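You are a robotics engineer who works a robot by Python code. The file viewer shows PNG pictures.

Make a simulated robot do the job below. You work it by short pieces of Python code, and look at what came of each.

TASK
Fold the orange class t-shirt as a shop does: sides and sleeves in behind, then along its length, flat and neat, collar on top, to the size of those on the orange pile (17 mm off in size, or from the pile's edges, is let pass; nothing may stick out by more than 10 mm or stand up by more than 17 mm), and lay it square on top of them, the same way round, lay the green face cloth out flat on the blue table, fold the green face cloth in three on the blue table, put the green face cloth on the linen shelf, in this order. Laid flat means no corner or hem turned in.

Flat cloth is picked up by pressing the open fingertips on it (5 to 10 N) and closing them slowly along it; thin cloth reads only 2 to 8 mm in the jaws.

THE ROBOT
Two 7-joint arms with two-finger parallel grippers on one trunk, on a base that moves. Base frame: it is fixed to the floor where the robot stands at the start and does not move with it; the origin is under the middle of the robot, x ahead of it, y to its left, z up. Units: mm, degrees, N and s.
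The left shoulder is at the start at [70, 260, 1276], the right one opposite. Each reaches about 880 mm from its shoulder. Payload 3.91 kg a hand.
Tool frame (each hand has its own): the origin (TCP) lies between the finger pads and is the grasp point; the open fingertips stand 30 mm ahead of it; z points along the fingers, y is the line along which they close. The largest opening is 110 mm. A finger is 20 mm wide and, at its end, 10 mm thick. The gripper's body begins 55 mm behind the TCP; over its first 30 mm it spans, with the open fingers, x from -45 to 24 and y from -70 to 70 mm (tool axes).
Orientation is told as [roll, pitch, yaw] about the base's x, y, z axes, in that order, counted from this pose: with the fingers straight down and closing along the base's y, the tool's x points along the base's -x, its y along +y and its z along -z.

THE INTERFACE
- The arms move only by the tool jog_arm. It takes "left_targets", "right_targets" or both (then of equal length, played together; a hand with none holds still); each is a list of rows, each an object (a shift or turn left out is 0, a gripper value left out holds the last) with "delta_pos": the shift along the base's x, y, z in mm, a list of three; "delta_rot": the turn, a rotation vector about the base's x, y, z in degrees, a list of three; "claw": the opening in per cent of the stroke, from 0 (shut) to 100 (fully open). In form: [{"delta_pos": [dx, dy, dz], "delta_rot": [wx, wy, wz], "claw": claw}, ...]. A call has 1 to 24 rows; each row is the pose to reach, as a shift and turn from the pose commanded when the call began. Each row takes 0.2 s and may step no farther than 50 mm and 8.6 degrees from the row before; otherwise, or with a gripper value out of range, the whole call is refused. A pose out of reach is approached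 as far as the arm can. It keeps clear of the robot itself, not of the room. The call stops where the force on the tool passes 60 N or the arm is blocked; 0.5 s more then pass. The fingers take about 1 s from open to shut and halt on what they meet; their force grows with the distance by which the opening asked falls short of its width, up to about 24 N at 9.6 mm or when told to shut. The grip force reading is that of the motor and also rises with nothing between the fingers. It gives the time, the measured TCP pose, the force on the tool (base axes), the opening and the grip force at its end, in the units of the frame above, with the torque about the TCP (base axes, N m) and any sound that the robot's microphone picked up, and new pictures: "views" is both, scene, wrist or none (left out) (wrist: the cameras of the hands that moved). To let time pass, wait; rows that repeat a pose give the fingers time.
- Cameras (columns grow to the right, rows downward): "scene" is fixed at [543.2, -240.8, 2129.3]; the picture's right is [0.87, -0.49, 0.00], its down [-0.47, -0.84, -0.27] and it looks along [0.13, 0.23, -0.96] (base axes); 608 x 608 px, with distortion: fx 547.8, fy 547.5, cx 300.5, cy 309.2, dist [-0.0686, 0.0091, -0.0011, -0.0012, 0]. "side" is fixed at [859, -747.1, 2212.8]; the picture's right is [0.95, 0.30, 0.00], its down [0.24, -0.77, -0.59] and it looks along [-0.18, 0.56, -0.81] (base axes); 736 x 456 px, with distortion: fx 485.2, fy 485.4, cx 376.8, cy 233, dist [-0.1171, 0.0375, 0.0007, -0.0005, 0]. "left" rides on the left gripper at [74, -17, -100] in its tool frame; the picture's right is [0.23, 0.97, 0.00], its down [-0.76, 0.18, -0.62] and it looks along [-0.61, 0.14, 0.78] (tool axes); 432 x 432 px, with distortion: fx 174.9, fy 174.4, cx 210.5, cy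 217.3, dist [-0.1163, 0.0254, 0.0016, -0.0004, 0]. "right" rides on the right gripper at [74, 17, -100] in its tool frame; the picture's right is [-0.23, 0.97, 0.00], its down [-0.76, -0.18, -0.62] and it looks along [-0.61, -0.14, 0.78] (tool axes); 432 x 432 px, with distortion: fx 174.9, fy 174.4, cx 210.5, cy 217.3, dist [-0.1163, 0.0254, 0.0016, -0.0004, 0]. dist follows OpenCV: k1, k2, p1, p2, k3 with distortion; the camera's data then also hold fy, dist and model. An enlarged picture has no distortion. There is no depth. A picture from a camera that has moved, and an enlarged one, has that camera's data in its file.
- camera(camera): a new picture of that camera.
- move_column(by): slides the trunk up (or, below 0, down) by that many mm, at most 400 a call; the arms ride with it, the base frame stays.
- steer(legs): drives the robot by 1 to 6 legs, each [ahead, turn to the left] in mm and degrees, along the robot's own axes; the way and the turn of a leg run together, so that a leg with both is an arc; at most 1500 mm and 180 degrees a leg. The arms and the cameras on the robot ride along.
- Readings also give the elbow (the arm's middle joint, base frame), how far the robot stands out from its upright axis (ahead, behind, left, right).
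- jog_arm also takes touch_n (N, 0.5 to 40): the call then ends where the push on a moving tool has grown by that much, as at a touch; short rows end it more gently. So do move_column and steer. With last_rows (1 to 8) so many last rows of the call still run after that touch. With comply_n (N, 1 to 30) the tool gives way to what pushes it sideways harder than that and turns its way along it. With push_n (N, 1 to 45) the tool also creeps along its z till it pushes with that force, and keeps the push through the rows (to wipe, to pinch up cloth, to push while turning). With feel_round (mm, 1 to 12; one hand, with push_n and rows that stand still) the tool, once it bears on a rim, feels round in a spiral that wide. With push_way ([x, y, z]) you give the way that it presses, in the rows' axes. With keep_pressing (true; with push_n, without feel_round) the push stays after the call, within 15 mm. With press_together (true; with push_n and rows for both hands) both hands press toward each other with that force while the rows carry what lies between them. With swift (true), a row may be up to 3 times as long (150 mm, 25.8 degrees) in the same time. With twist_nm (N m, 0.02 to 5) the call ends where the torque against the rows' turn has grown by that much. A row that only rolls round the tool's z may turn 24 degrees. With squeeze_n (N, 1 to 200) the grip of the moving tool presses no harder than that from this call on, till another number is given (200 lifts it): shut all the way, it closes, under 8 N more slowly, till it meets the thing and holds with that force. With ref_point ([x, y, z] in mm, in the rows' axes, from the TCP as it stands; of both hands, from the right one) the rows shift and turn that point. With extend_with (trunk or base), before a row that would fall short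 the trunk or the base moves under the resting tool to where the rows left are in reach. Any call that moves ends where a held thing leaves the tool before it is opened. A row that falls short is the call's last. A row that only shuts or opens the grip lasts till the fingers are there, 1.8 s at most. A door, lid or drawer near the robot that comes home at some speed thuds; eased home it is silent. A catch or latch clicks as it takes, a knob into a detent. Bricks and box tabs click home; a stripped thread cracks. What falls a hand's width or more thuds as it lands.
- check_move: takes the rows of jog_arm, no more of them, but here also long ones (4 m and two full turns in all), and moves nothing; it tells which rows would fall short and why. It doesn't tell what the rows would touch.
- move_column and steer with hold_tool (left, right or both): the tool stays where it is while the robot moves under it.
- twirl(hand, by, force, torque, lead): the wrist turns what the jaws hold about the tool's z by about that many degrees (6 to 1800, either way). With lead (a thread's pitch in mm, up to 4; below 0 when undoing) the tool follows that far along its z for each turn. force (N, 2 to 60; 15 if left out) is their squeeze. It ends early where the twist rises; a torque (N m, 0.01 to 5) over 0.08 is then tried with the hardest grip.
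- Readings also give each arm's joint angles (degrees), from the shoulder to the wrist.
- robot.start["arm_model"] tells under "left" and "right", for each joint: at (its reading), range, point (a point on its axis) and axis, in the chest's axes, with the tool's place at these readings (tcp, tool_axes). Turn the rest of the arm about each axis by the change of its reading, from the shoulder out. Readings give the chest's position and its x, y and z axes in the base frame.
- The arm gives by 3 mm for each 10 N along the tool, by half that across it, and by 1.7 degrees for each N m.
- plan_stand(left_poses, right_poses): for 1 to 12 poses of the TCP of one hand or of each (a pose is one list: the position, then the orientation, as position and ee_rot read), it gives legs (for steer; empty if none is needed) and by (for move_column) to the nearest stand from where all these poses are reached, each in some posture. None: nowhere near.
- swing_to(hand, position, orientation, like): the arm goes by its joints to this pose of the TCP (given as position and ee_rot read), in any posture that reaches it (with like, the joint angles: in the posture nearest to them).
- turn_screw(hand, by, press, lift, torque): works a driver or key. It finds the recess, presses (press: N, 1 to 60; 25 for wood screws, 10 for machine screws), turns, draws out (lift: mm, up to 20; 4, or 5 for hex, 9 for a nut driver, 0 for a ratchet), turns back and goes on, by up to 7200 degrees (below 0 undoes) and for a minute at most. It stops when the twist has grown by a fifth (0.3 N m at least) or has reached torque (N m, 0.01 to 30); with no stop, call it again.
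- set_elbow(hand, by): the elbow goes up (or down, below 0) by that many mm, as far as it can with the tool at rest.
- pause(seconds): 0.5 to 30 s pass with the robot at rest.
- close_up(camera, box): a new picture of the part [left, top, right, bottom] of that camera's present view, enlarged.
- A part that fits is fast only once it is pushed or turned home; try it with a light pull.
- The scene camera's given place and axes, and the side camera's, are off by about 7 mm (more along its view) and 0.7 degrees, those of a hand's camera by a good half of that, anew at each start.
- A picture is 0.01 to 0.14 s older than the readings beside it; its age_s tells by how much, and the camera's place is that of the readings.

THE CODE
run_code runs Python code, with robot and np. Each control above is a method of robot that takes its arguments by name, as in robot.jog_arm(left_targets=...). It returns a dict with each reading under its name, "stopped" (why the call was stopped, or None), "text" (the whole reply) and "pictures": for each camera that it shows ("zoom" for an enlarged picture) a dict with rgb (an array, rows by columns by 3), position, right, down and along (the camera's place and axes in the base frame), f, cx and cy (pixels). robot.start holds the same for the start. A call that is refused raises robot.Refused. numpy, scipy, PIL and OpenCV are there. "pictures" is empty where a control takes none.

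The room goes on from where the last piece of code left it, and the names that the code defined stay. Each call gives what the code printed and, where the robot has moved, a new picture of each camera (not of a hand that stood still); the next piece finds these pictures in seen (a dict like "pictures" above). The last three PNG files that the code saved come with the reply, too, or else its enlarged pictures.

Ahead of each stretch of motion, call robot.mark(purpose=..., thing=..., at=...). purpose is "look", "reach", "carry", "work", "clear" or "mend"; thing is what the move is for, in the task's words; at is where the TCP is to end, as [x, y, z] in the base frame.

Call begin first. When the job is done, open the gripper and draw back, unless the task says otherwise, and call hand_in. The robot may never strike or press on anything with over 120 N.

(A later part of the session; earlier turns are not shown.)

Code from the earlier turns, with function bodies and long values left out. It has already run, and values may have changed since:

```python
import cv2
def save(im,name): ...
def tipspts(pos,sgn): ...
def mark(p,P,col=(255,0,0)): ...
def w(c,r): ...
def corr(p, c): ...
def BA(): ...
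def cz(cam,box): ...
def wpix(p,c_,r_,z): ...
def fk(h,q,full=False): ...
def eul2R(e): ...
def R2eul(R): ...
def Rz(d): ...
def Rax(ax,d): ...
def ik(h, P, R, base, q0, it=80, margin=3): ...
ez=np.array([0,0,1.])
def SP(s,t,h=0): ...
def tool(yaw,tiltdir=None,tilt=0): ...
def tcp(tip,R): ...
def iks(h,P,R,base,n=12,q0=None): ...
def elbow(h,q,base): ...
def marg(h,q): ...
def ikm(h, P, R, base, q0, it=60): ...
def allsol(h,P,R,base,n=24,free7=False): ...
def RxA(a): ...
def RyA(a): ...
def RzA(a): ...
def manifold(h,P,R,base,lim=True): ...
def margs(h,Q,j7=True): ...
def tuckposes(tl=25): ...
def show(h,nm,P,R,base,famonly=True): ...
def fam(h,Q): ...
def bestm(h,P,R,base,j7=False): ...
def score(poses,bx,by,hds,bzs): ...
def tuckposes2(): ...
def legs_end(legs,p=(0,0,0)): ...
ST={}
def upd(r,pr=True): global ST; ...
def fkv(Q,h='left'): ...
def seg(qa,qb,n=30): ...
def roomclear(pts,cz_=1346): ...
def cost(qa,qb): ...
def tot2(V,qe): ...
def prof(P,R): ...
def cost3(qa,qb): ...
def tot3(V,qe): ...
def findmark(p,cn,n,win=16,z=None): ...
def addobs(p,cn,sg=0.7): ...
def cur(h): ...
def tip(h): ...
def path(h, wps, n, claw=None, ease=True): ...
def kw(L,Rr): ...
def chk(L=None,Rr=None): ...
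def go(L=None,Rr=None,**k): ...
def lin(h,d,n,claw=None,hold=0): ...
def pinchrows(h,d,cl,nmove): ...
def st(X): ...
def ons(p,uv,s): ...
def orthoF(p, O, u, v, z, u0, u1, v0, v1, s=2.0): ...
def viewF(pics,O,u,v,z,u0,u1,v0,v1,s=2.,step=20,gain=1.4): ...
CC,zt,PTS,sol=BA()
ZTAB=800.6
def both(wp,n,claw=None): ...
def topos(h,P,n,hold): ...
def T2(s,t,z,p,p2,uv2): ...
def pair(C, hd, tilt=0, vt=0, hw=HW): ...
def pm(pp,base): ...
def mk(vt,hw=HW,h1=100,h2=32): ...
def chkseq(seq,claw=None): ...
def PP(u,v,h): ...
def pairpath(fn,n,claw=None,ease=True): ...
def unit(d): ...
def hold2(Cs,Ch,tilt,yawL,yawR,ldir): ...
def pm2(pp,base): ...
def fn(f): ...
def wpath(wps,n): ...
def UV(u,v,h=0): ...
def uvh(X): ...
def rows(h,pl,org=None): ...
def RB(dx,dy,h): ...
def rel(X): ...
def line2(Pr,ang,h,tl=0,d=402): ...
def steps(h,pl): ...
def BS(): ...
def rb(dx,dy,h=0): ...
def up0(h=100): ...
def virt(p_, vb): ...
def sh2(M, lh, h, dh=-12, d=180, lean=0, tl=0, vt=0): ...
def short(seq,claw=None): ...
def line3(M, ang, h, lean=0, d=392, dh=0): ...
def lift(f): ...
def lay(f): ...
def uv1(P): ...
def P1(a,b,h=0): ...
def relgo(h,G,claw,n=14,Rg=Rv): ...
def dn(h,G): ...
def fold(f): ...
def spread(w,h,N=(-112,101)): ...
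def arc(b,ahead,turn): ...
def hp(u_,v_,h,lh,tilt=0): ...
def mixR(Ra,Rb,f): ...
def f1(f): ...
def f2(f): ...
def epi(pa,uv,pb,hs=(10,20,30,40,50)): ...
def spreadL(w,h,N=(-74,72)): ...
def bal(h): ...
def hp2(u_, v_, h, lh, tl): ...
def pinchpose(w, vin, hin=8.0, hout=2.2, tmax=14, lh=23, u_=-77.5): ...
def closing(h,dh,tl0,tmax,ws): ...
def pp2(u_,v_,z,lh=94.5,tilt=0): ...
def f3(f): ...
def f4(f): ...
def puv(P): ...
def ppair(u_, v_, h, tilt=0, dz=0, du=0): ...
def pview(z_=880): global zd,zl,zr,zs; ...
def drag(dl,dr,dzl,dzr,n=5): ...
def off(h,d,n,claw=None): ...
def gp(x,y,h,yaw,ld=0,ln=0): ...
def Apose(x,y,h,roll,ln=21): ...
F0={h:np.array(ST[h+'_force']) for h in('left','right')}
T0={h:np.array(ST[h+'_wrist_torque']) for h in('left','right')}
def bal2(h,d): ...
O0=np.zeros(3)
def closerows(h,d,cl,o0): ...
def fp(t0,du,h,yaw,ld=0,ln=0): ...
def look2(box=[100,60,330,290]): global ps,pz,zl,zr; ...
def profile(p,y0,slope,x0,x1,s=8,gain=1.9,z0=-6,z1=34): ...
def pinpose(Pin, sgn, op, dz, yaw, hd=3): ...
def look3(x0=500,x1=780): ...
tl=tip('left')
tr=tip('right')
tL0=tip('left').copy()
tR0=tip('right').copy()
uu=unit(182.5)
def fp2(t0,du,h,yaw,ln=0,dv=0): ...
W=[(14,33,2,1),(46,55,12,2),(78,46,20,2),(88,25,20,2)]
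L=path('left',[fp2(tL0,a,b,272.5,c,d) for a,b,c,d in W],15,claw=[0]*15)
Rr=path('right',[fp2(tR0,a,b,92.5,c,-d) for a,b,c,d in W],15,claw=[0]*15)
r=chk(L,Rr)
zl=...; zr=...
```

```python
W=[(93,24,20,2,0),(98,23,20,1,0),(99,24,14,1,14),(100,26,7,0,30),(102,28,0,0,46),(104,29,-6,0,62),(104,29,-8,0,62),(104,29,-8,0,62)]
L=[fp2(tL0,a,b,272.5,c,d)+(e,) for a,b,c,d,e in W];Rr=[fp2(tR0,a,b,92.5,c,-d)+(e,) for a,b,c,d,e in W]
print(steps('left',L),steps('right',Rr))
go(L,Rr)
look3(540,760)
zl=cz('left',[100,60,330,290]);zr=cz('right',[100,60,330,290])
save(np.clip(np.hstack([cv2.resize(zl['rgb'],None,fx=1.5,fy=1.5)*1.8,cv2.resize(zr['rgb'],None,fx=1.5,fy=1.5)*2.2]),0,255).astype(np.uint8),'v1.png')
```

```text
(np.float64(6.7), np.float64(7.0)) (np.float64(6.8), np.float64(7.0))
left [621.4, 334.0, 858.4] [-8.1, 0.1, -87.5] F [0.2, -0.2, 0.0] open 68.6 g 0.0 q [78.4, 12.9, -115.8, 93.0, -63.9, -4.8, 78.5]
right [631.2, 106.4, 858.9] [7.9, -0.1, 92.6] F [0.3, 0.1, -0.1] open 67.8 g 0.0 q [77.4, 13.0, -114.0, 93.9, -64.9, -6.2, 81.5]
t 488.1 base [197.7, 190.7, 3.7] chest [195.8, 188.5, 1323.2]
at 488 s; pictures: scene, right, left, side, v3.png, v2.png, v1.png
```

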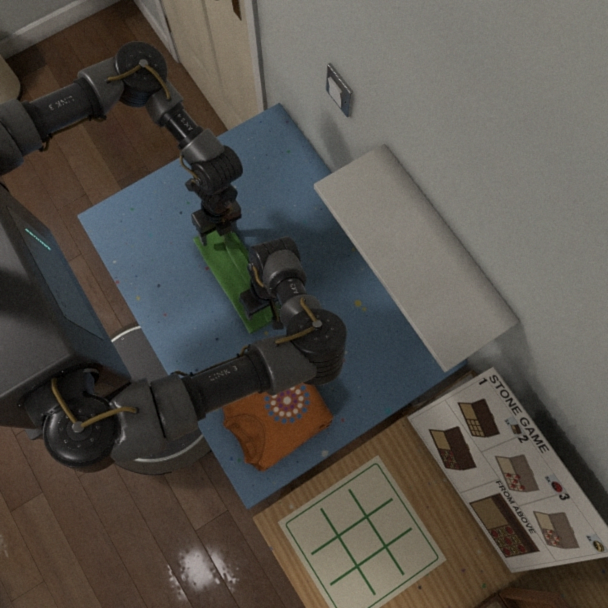

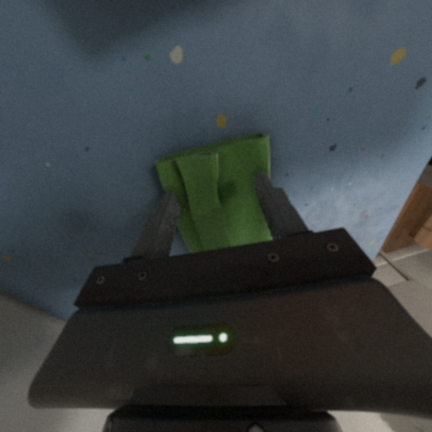

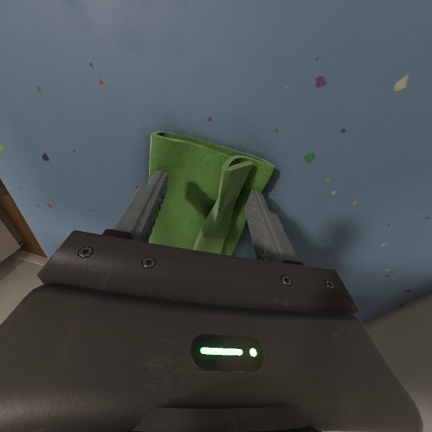

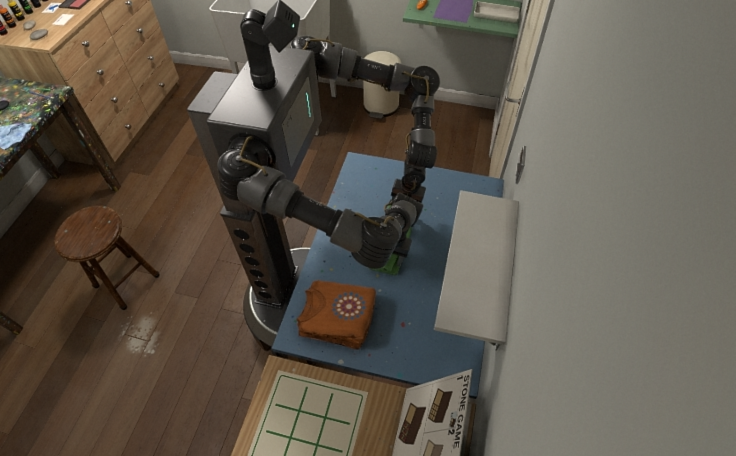

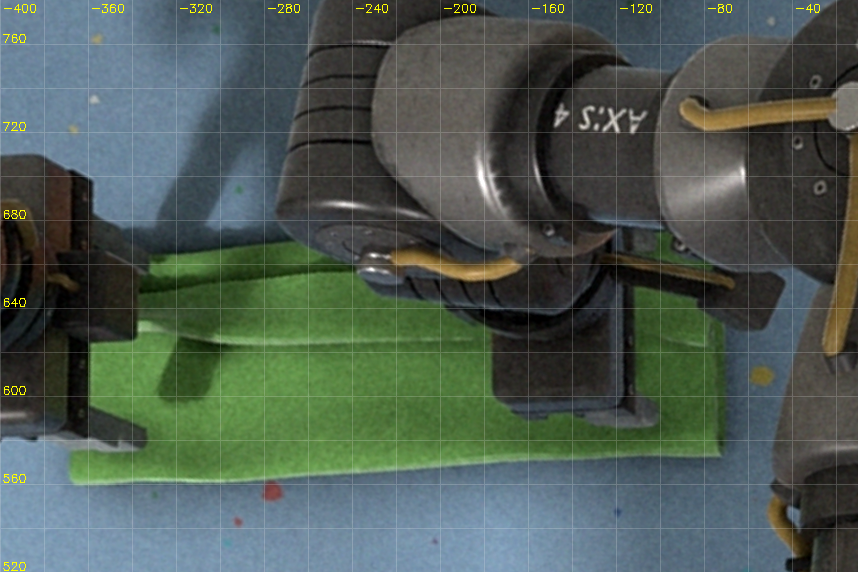

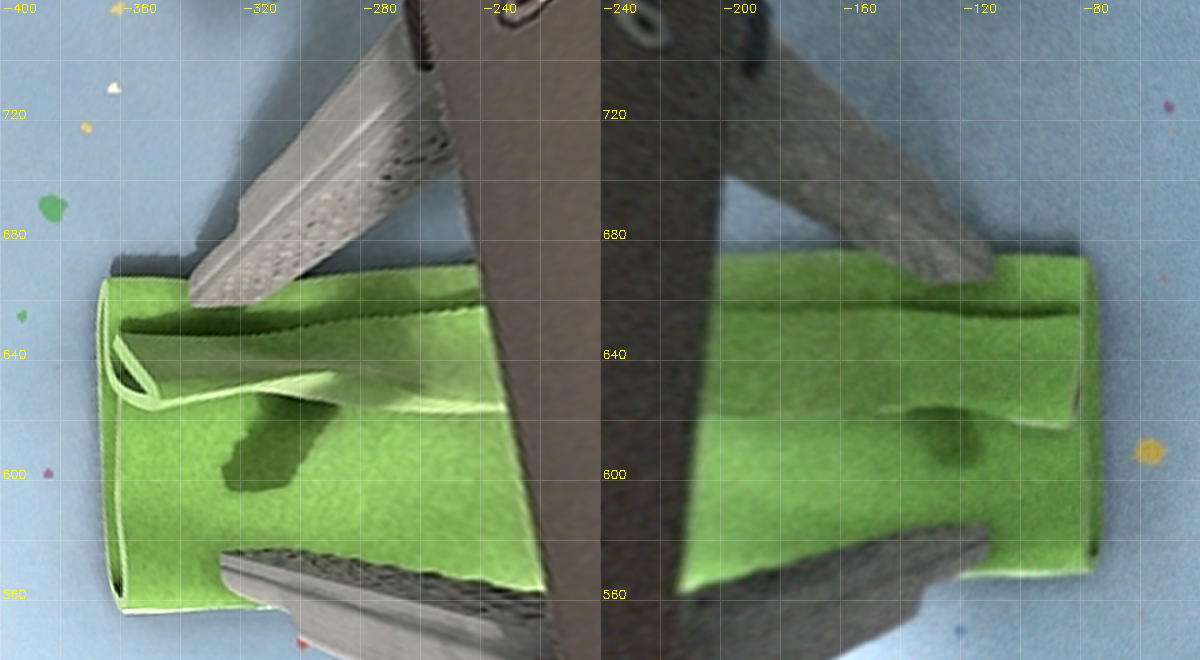

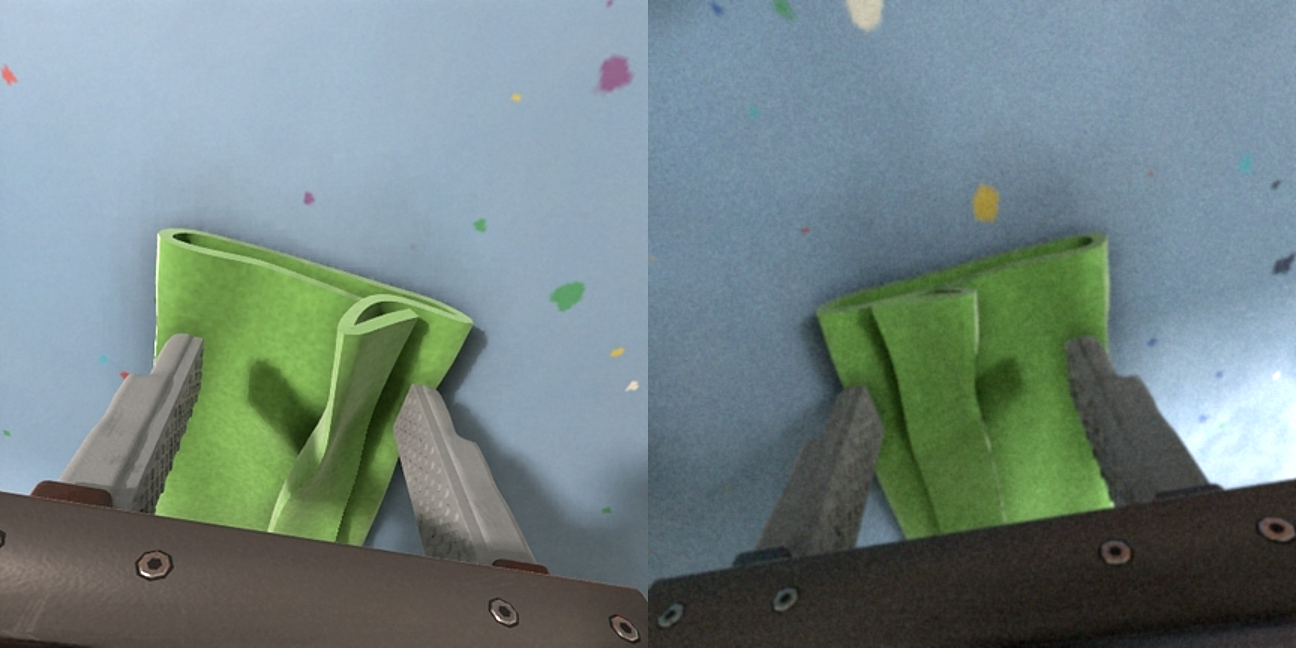

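```python
robot.mark(purpose='work',thing='green face cloth',at=list((tL0+165*uu+[0,0,47]).round()))
W=[(103,23,-8),(108,20.5,-8),(135,19.5,-8),(165,20,-8)]
L=path('left',[fp2(tL0,a,b,272.5,c) for a,b,c in W],12,claw=[62]*12)
Rr=path('right',[fp2(tR0,a,b-0.5,92.5,c) for a,b,c in W],12,claw=[62]*12)
go(L,Rr)
look3(500,720)
zl=cz('left',[100,60,400,360]);zr=cz('right',[30,60,330,360])
save(np.clip(np.hstack([cv2.resize(zl['rgb'],None,fx=1.5,fy=1.5)*1.8,cv2.resize(zr['rgb'],None,fx=1.5,fy=1.5)*2.2]),0,255).astype(np.uint8),'v1.png')
```

```text
left [560.9, 331.8, 850.1] [-8.0, 0.1, -87.5] F [0.8, -0.2, 0.6] open 68.6 g 0.1 q [75.3, 14.4, -115.9, 104.0, -64.9, -12.8, 87.0]
right [570.2, 104.5, 849.8] [7.8, -0.1, 92.6] F [0.7, 0.0, 0.7] open 67.8 g 0.2 q [74.6, 13.5, -115.3, 104.5, -65.0, -13.7, 90.7]
t 490.9 base [197.7, 190.7, 3.7] chest [195.8, 188.6, 1324.0]
at 491 s; pictures: scene, right, left, side, v3.png, v2.png, v1.png
```

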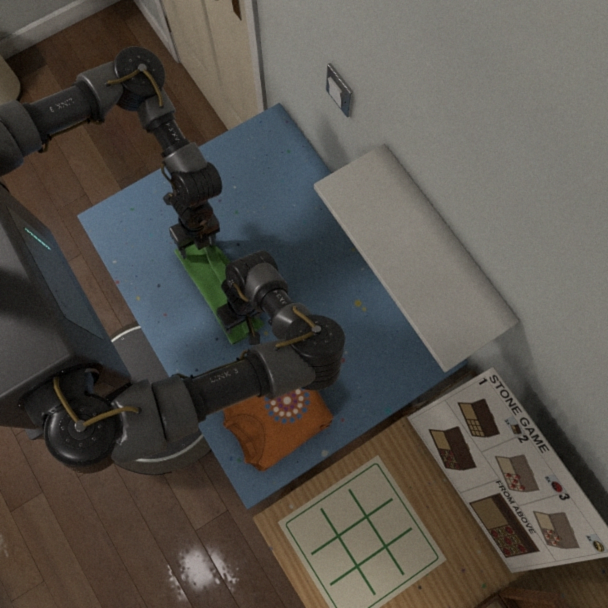

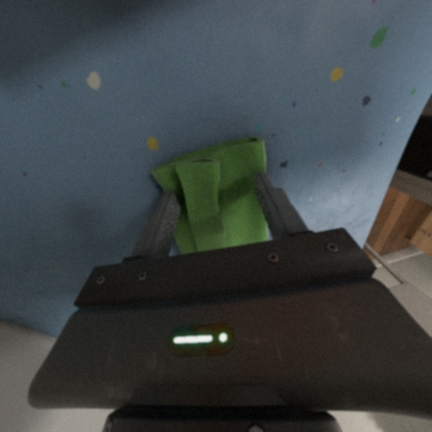

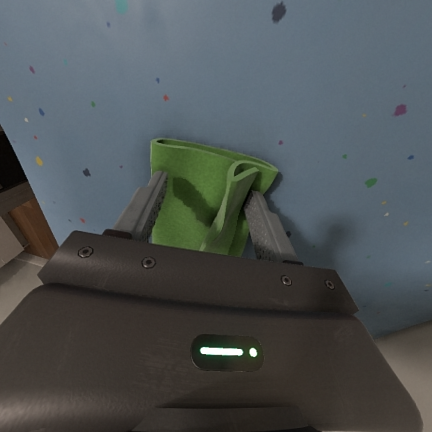

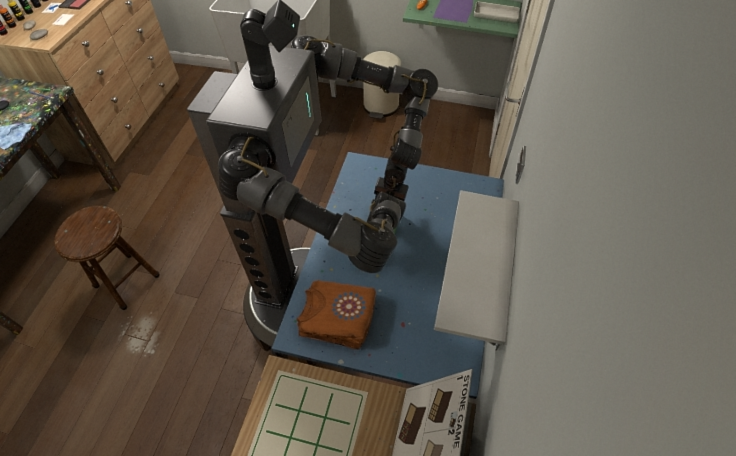

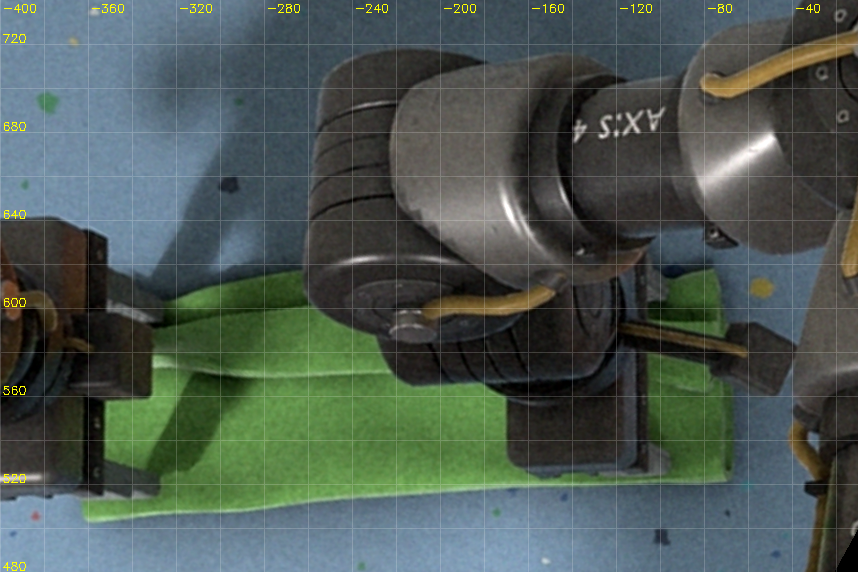

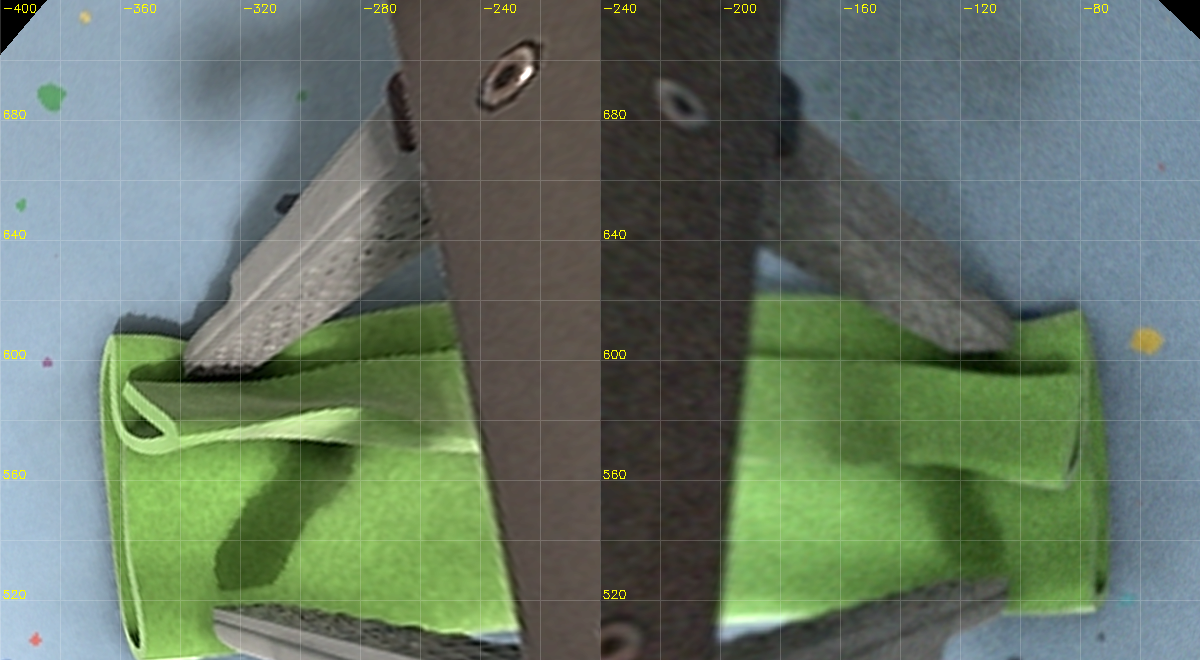

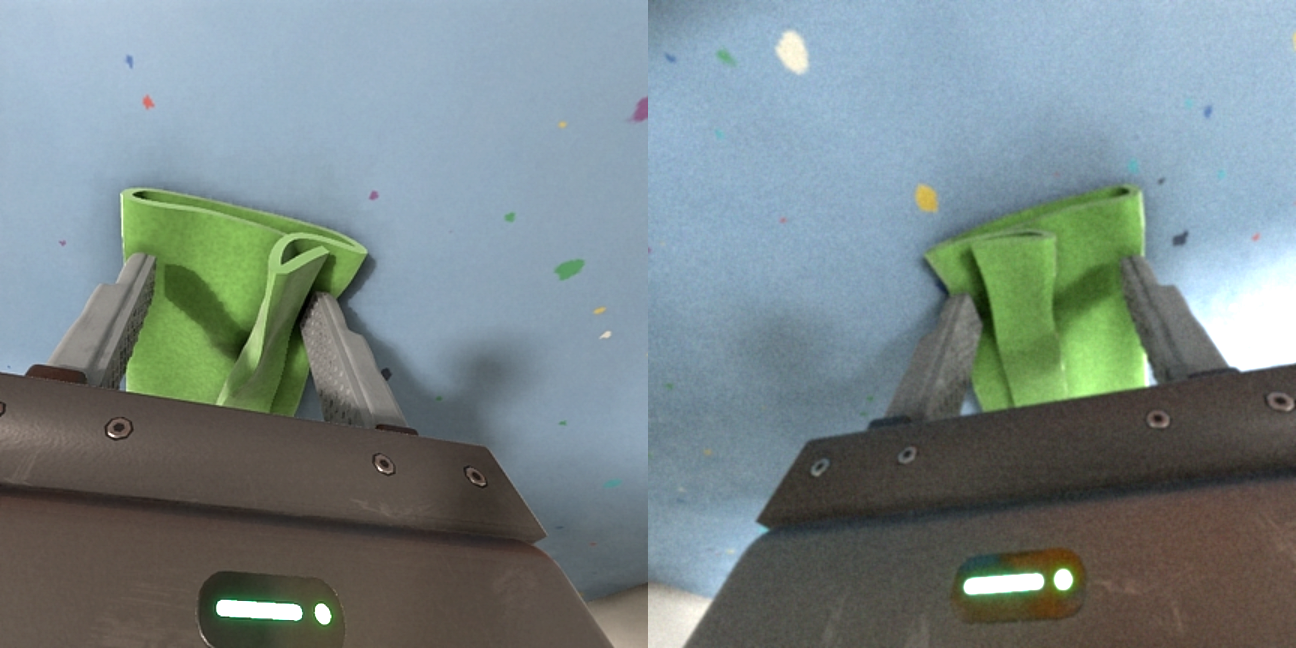

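```python
robot.mark(purpose='mend',thing='green face cloth',at=list((tL0+197*uu+[0,0,53]).round()))
W=[(164,26,-8),(170,28.5,-8),(183,28,-8),(197,26,-8)]
L=path('left',[fp2(tL0,a,b,272.5,c,-3) for a,b,c in W],8,claw=[62]*8)
Rr=path('right',[fp2(tR0,a,b-1,92.5,c) for a,b,c in W],8,claw=[62]*8)
go(L,Rr)
look3(470,690)
zl=cz('left',[100,60,400,360]);zr=cz('right',[30,60,330,360])
save(np.clip(np.hstack([cv2.resize(zl['rgb'],None,fx=1.5,fy=1.5)*1.8,cv2.resize(zr['rgb'],None,fx=1.5,fy=1.5)*2.2]),0,255).astype(np.uint8),'v1.png')
```

```text
left [528.9, 326.8, 856.4] [-8.0, 0.1, -87.5] F [1.0, 0.1, 0.4] open 68.6 g 0.0 q [74.4, 14.0, -115.7, 110.3, -66.7, -16.2, 93.4]
right [539.1, 103.1, 854.8] [8.5, 0.0, 92.6] F [0.7, -0.1, 0.2] open 67.8 g 0.1 q [73.7, 13.3, -115.2, 110.0, -66.8, -16.2, 96.2]
t 492.8 base [197.7, 190.7, 3.7] chest [195.8, 188.5, 1324.0]
at 493 s; pictures: scene, right, left, side, v3.png, v2.png, v1.png
```

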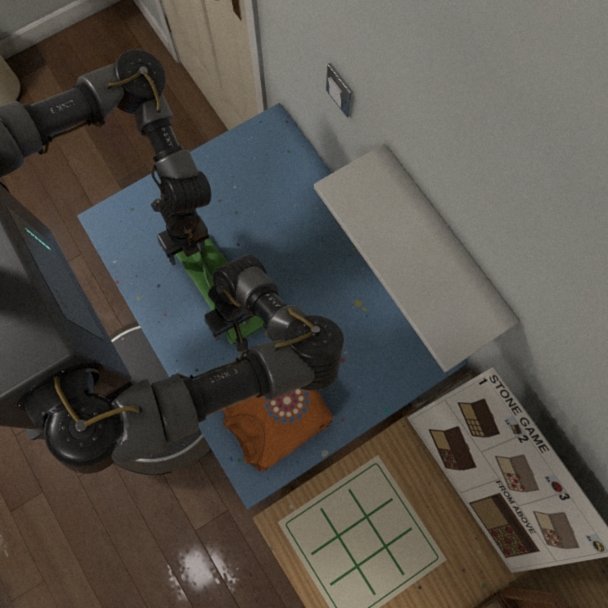

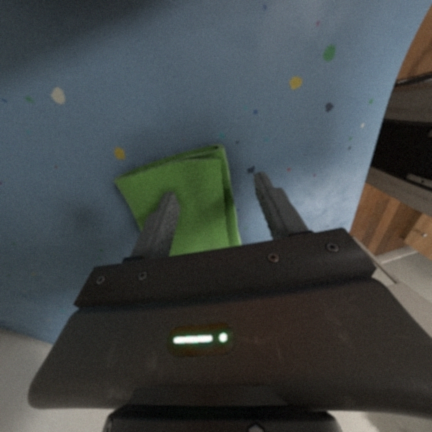

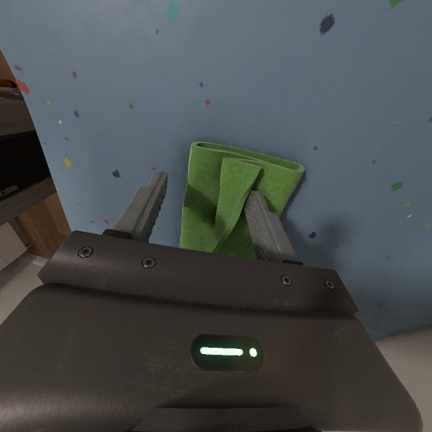

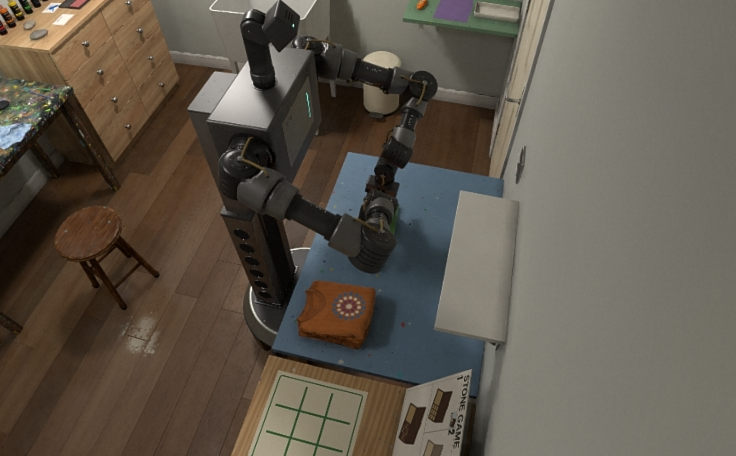

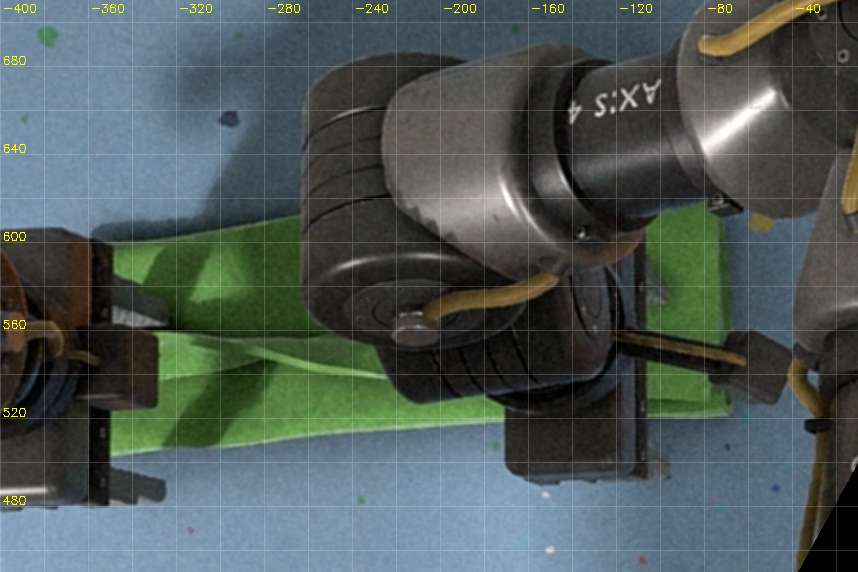

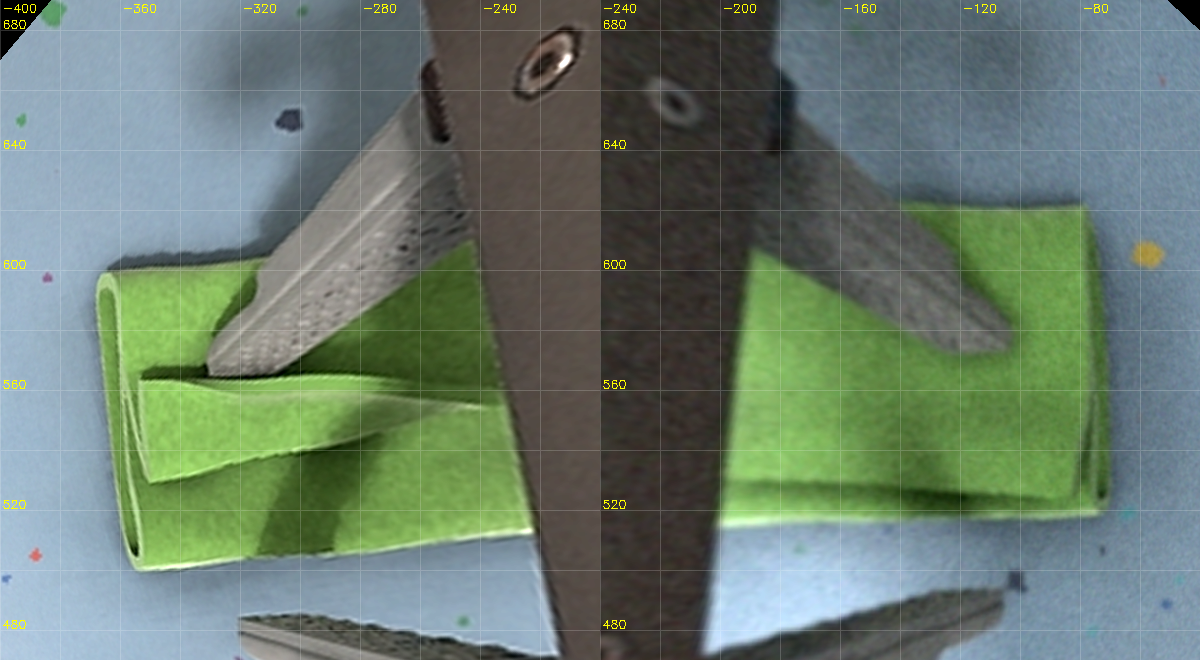

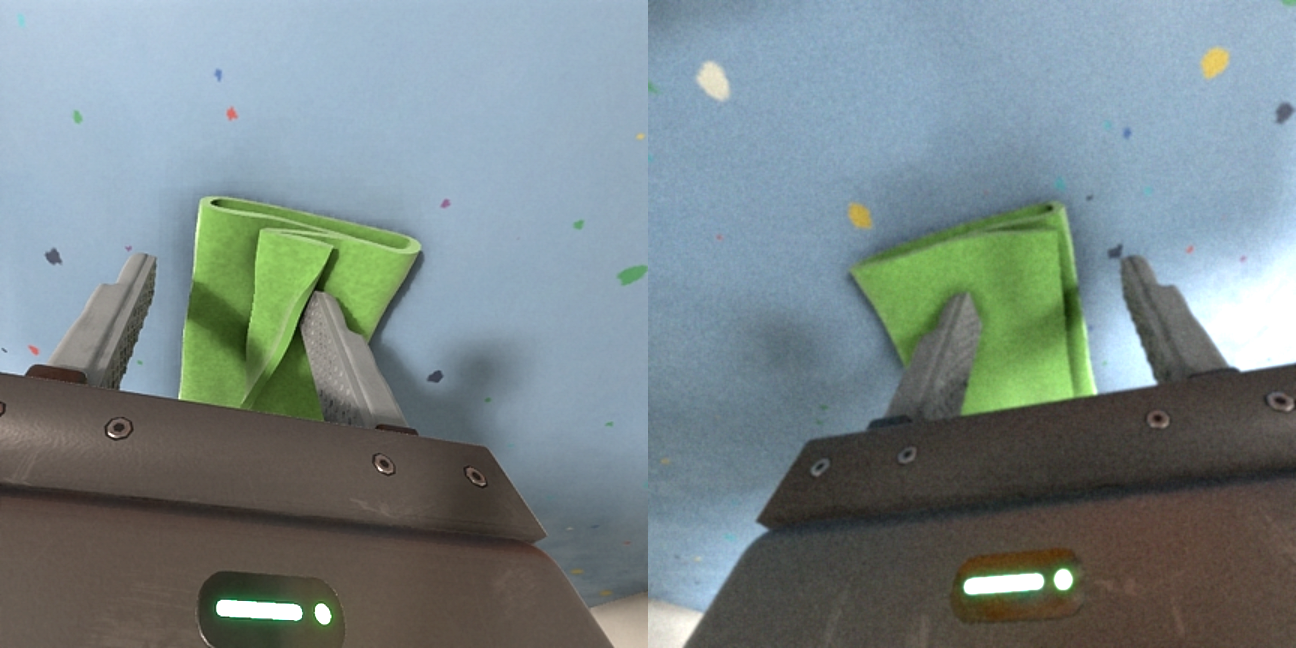

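```python
robot.mark(purpose='mend',thing='green face cloth',at=list((tL0+228*uu+[0,0,62]).round()))
W=[(205,32,-8),(216,36,-8),(230,35,-8)]
L=path('left',[fp2(tL0,a,b,272.5,c,-3) for a,b,c in W],7,claw=[62]*7)
r=chk(L,None)
go(L,None)
look3(470,690)
zl=cz('left',[100,60,400,360]);zr=cz('right',[30,60,330,360])
save(np.clip(np.hstack([cv2.resize(zl['rgb'],None,fx=1.5,fy=1.5)*1.8,cv2.resize(zr['rgb'],None,fx=1.5,fy=1.5)*2.2]),0,255).astype(np.uint8),'v1.png')
```

```text
every row is in reach
left [495.2, 325.9, 865.8] [-8.1, 0.1, -87.5] F [0.7, -0.3, 0.3] open 68.6 g 0.1 q [74.4, 13.2, -116.7, 117.5, -67.9, -19.2, 101.0]
right [539.1, 103.2, 854.9] [8.5, 0.0, 92.6] F [0.5, 0.0, 0.4] open 67.8 g 0.1 q [73.8, 13.3, -115.1, 110.1, -66.8, -16.1, 96.3]
t 494.6 base [197.7, 190.7, 3.7] chest [195.8, 188.6, 1323.6]
at 495 s; pictures: scene, left, side, v3.png, v2.png, v1.png
```

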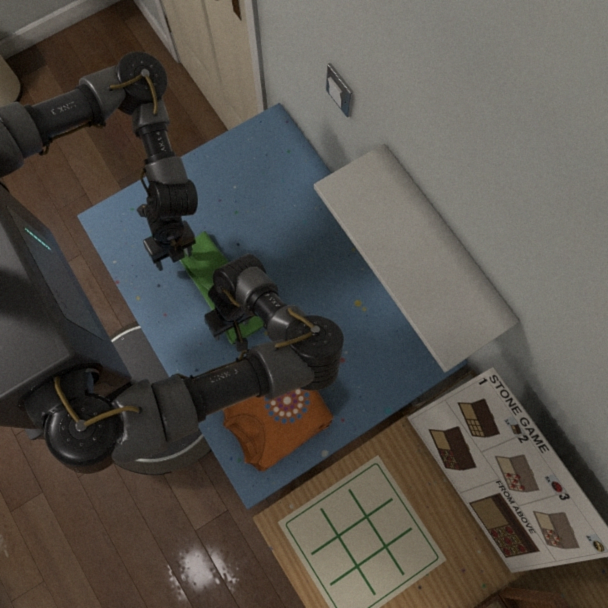

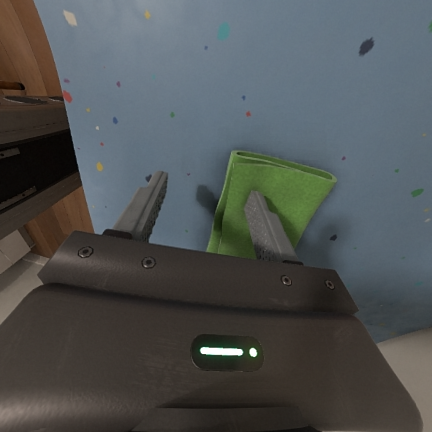

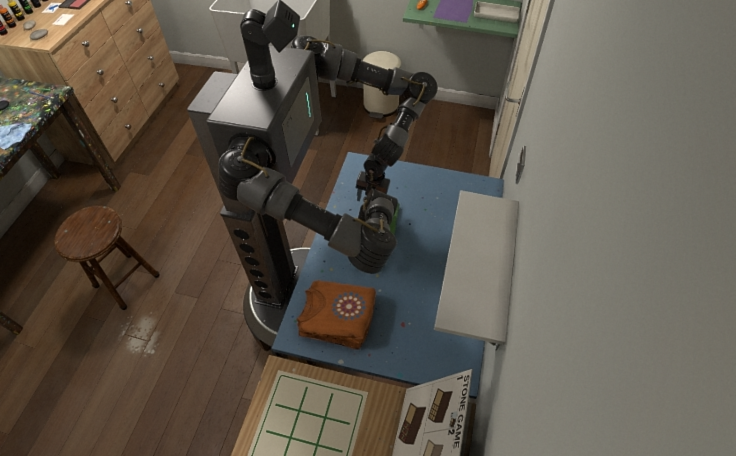

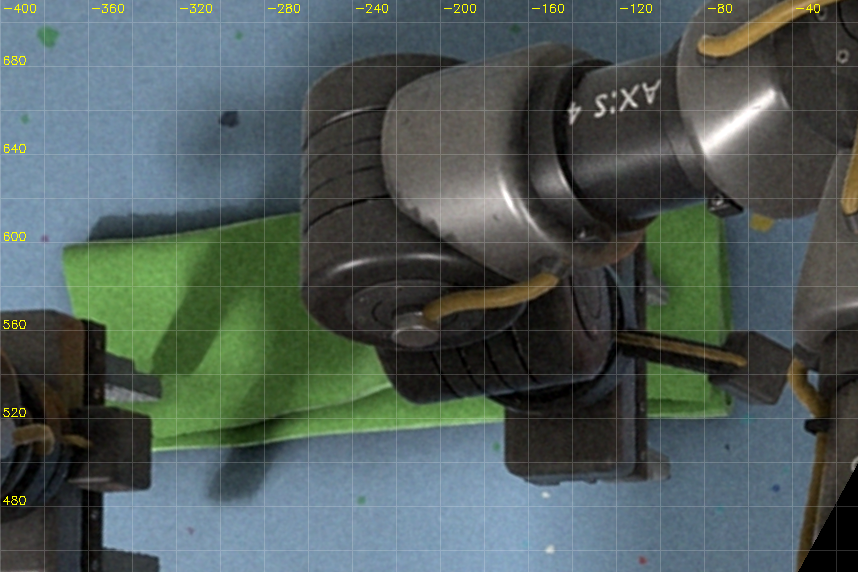

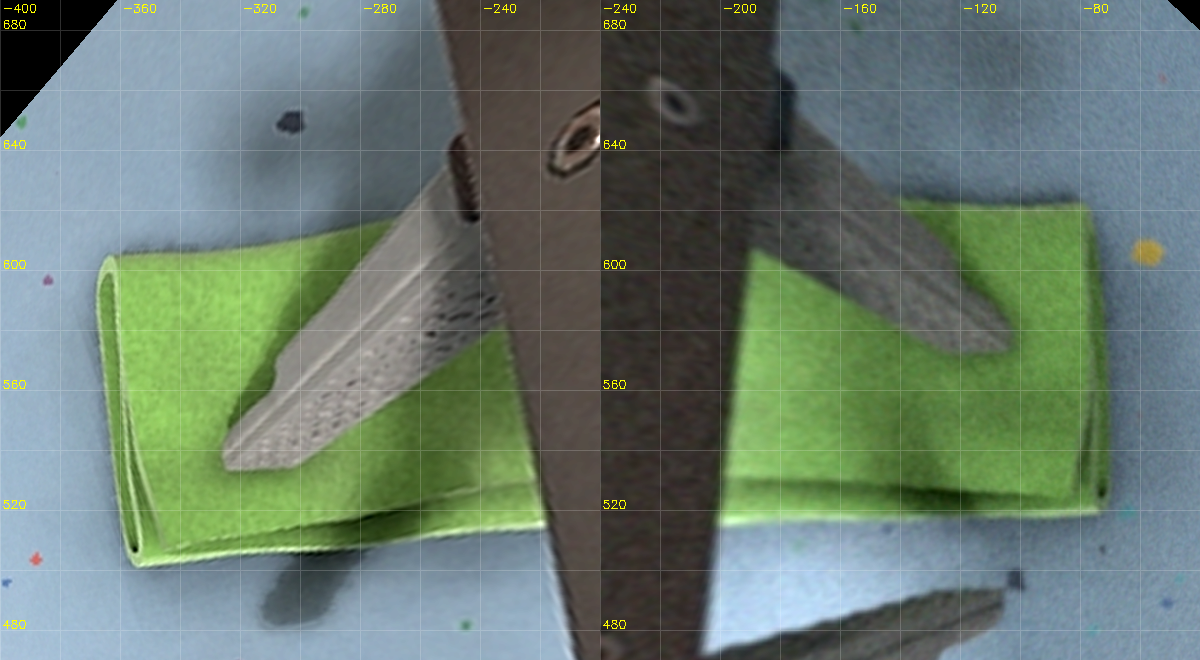

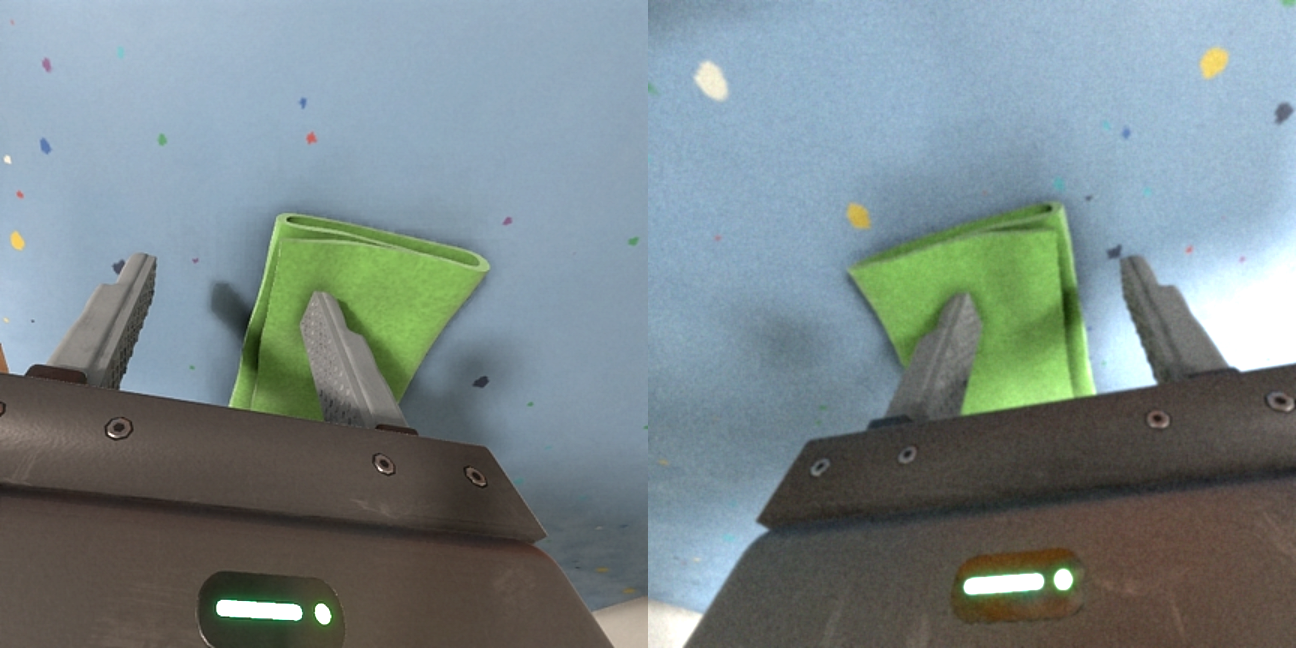

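```python
robot.mark(purpose='clear',thing='green face cloth',at=[540,345,950])
L=path('left',[gp(497,328,70,268,4,4),gp(550,345,125,184,184,18)],18,claw=[62]*18)
Rr=path('right',[gp(540,102,62,96,4,4),gp(568,95,125,184,184,18)],18,claw=[62]*18)
print(steps('left',L),steps('right',Rr))
r=chk(L,Rr)
if 'every row' in r['text'] and max(steps('left',L)[1],steps('right',Rr)[1])<8.5:
    go(L,Rr)
    upd(robot.pause(seconds=1.5),pr=False)
    pll=corr(robot.camera(camera='left')['pictures']['left'],CC['left']);prr=corr(robot.camera(camera='right')['pictures']['right'],CC['right'])
    pz=cz('scene',[150,210,290,350])
    save(viewF([pz],O0,unit(0),unit(-90),ZTAB+10,470,660,-400,-40,s=2.6,step=20,gain=1.6),'v1.png')
    zl=cz('left',[130,30,430,330]);zr=cz('right',[0,30,300,330])
    a_=viewF([zl],O0,unit(0),unit(-90),ZTAB+10,470,660,-400,-40,s=2.6,step=20,gain=2.)
    b_=viewF([zr],O0,unit(0),unit(-90),ZTAB+10,470,660,-400,-40,s=2.6,step=20,gain=2.)
    save(np.vstack([a_,b_]),'v3.png')
    ps=cz('side',[340,190,430,280]);save(np.clip(ps['rgb']*1.5,0,255).astype(np.uint8),'v2.png')
```

```text
(np.float64(21.3), np.float64(5.7)) (np.float64(22.9), np.float64(6.0))
every row is in reach
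left [540.7, 343.6, 954.0] [0.1, 17.8, -175.8] F [0.2, 0.2, -0.2] open 68.6 g 0.0 q [94.0, 0.1, -130.2, 136.7, -70.9, -38.3, 45.4]
right [558.5, 94.3, 954.5] [-0.2, 18.1, -176.2] F [0.1, -0.2, 0.1] open 67.8 g 0.0 q [93.4, -1.3, -128.3, 135.4, -72.6, -37.1, 45.9]
t 498.9 base [197.7, 190.7, 3.7] chest [195.9, 188.3, 1324.1]
at 500 s; pictures: scene, right, left, side, v1.png, v3.png, v2.png
```

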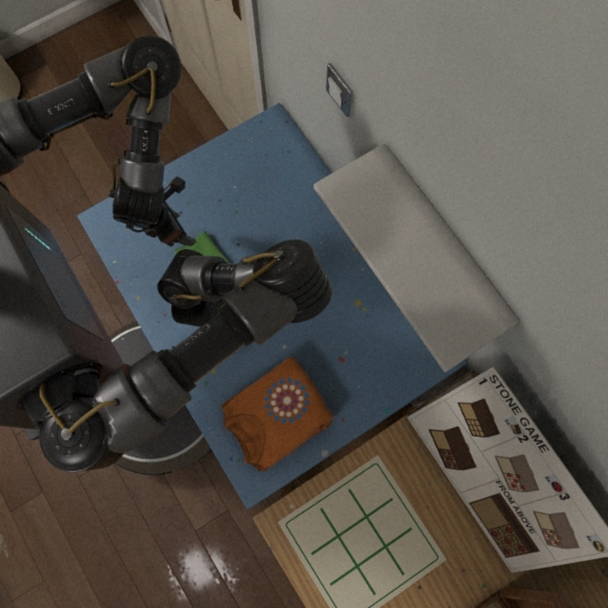

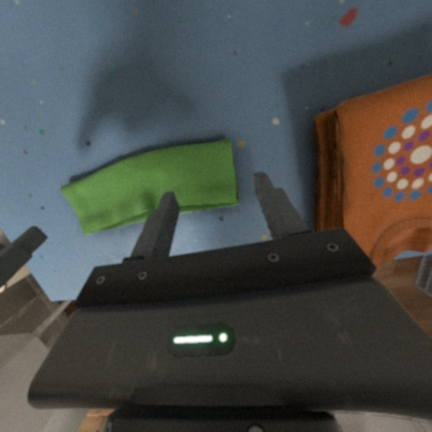

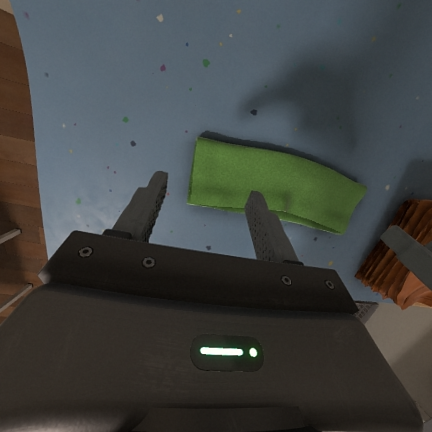

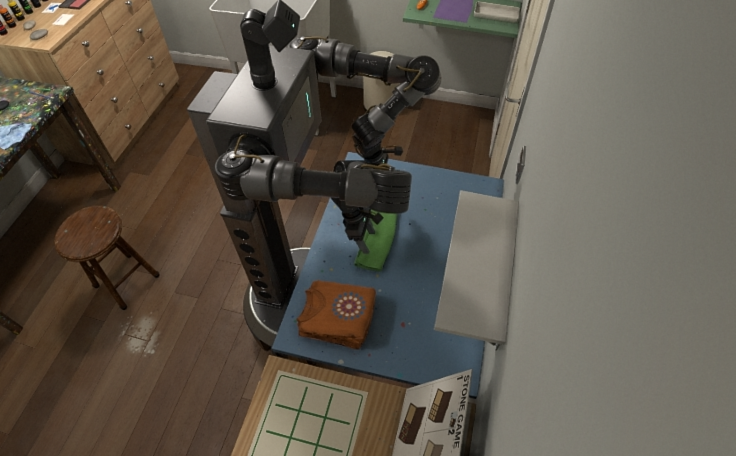

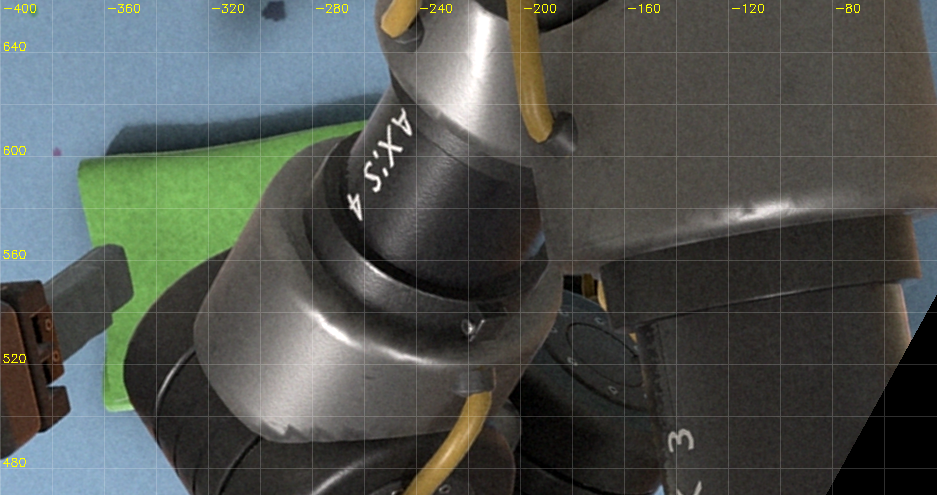

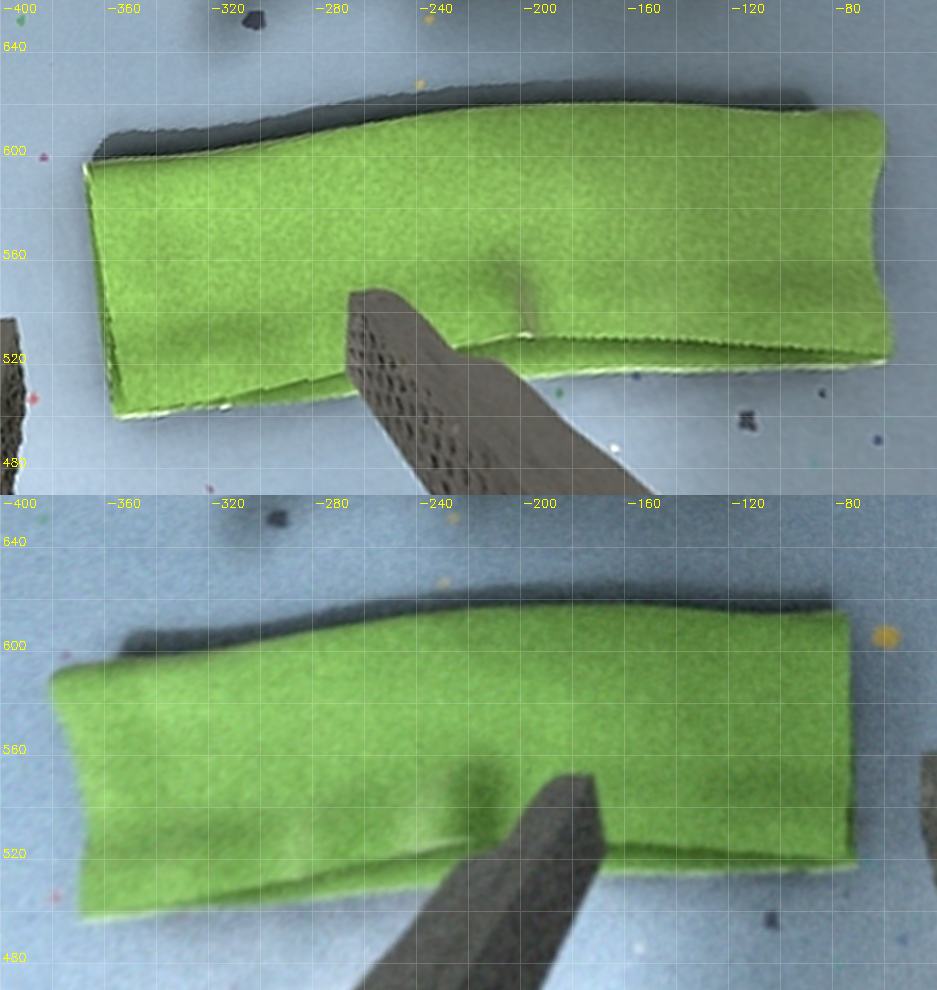

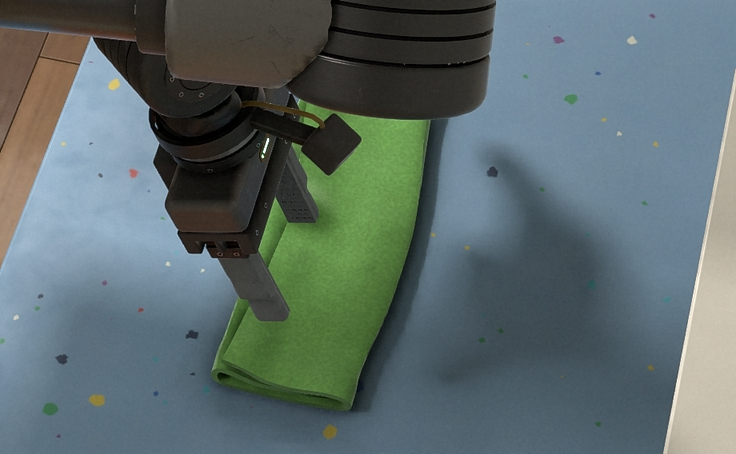

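```python
LN=18
def ends(cx,cy,hw,h,ang=93.6,dyaw=0,ln=LN,vt=0):
    ax=unit(ang);out={}
    for k,sg in(('left',1),('right',-1)):
        R=tool(ang+90+sg*dyaw,unit(ang+90+sg*dyaw),ln)
        if vt:R=Rax(np.cross(ez,sg*ax),vt)@R
        out[k]=(tcp(np.array([cx,cy,ZTAB+h])+sg*hw*ax,R),R)
    return out
seq=[ends(564,217.5,103,40),ends(564,217.5,103,12),ends(564,217.5,84,12),ends(564,217.5,80,12),ends(570,217.5,84,150),ends(650,217.5,84,300),ends(720,217.5,84,420)]
print(short(seq))
for hd in(-8,-12,-16):
  for cy in(10,-15):
    vb=(197.7,190.7,hd)
    seq=[virt(ends(760,cy+60,84,420),vb),virt(ends(891,cy,84,400),vb),virt(ends(891,cy,84,368),vb),virt(ends(891,cy,106,368),vb),virt(ends(880,cy,106,430),vb)]
    print(hd,cy,short(seq))
```

```text
left hand: row 5 (row 5: the arm would meet the other arm; short by 83.0 mm and 0.0 degrees
-8 10 every row is in reach
-8 -15 left hand: row 2, 3 (row 2: the arm would meet the robot's body; short by 14.0 mm and 0.0 degrees
-12 10 every row is in reach
-12 -15 every row is in reach
-16 10 every row is in reach
-16 -15 every row is in reach
at 500 s; pictures: scene, side
```

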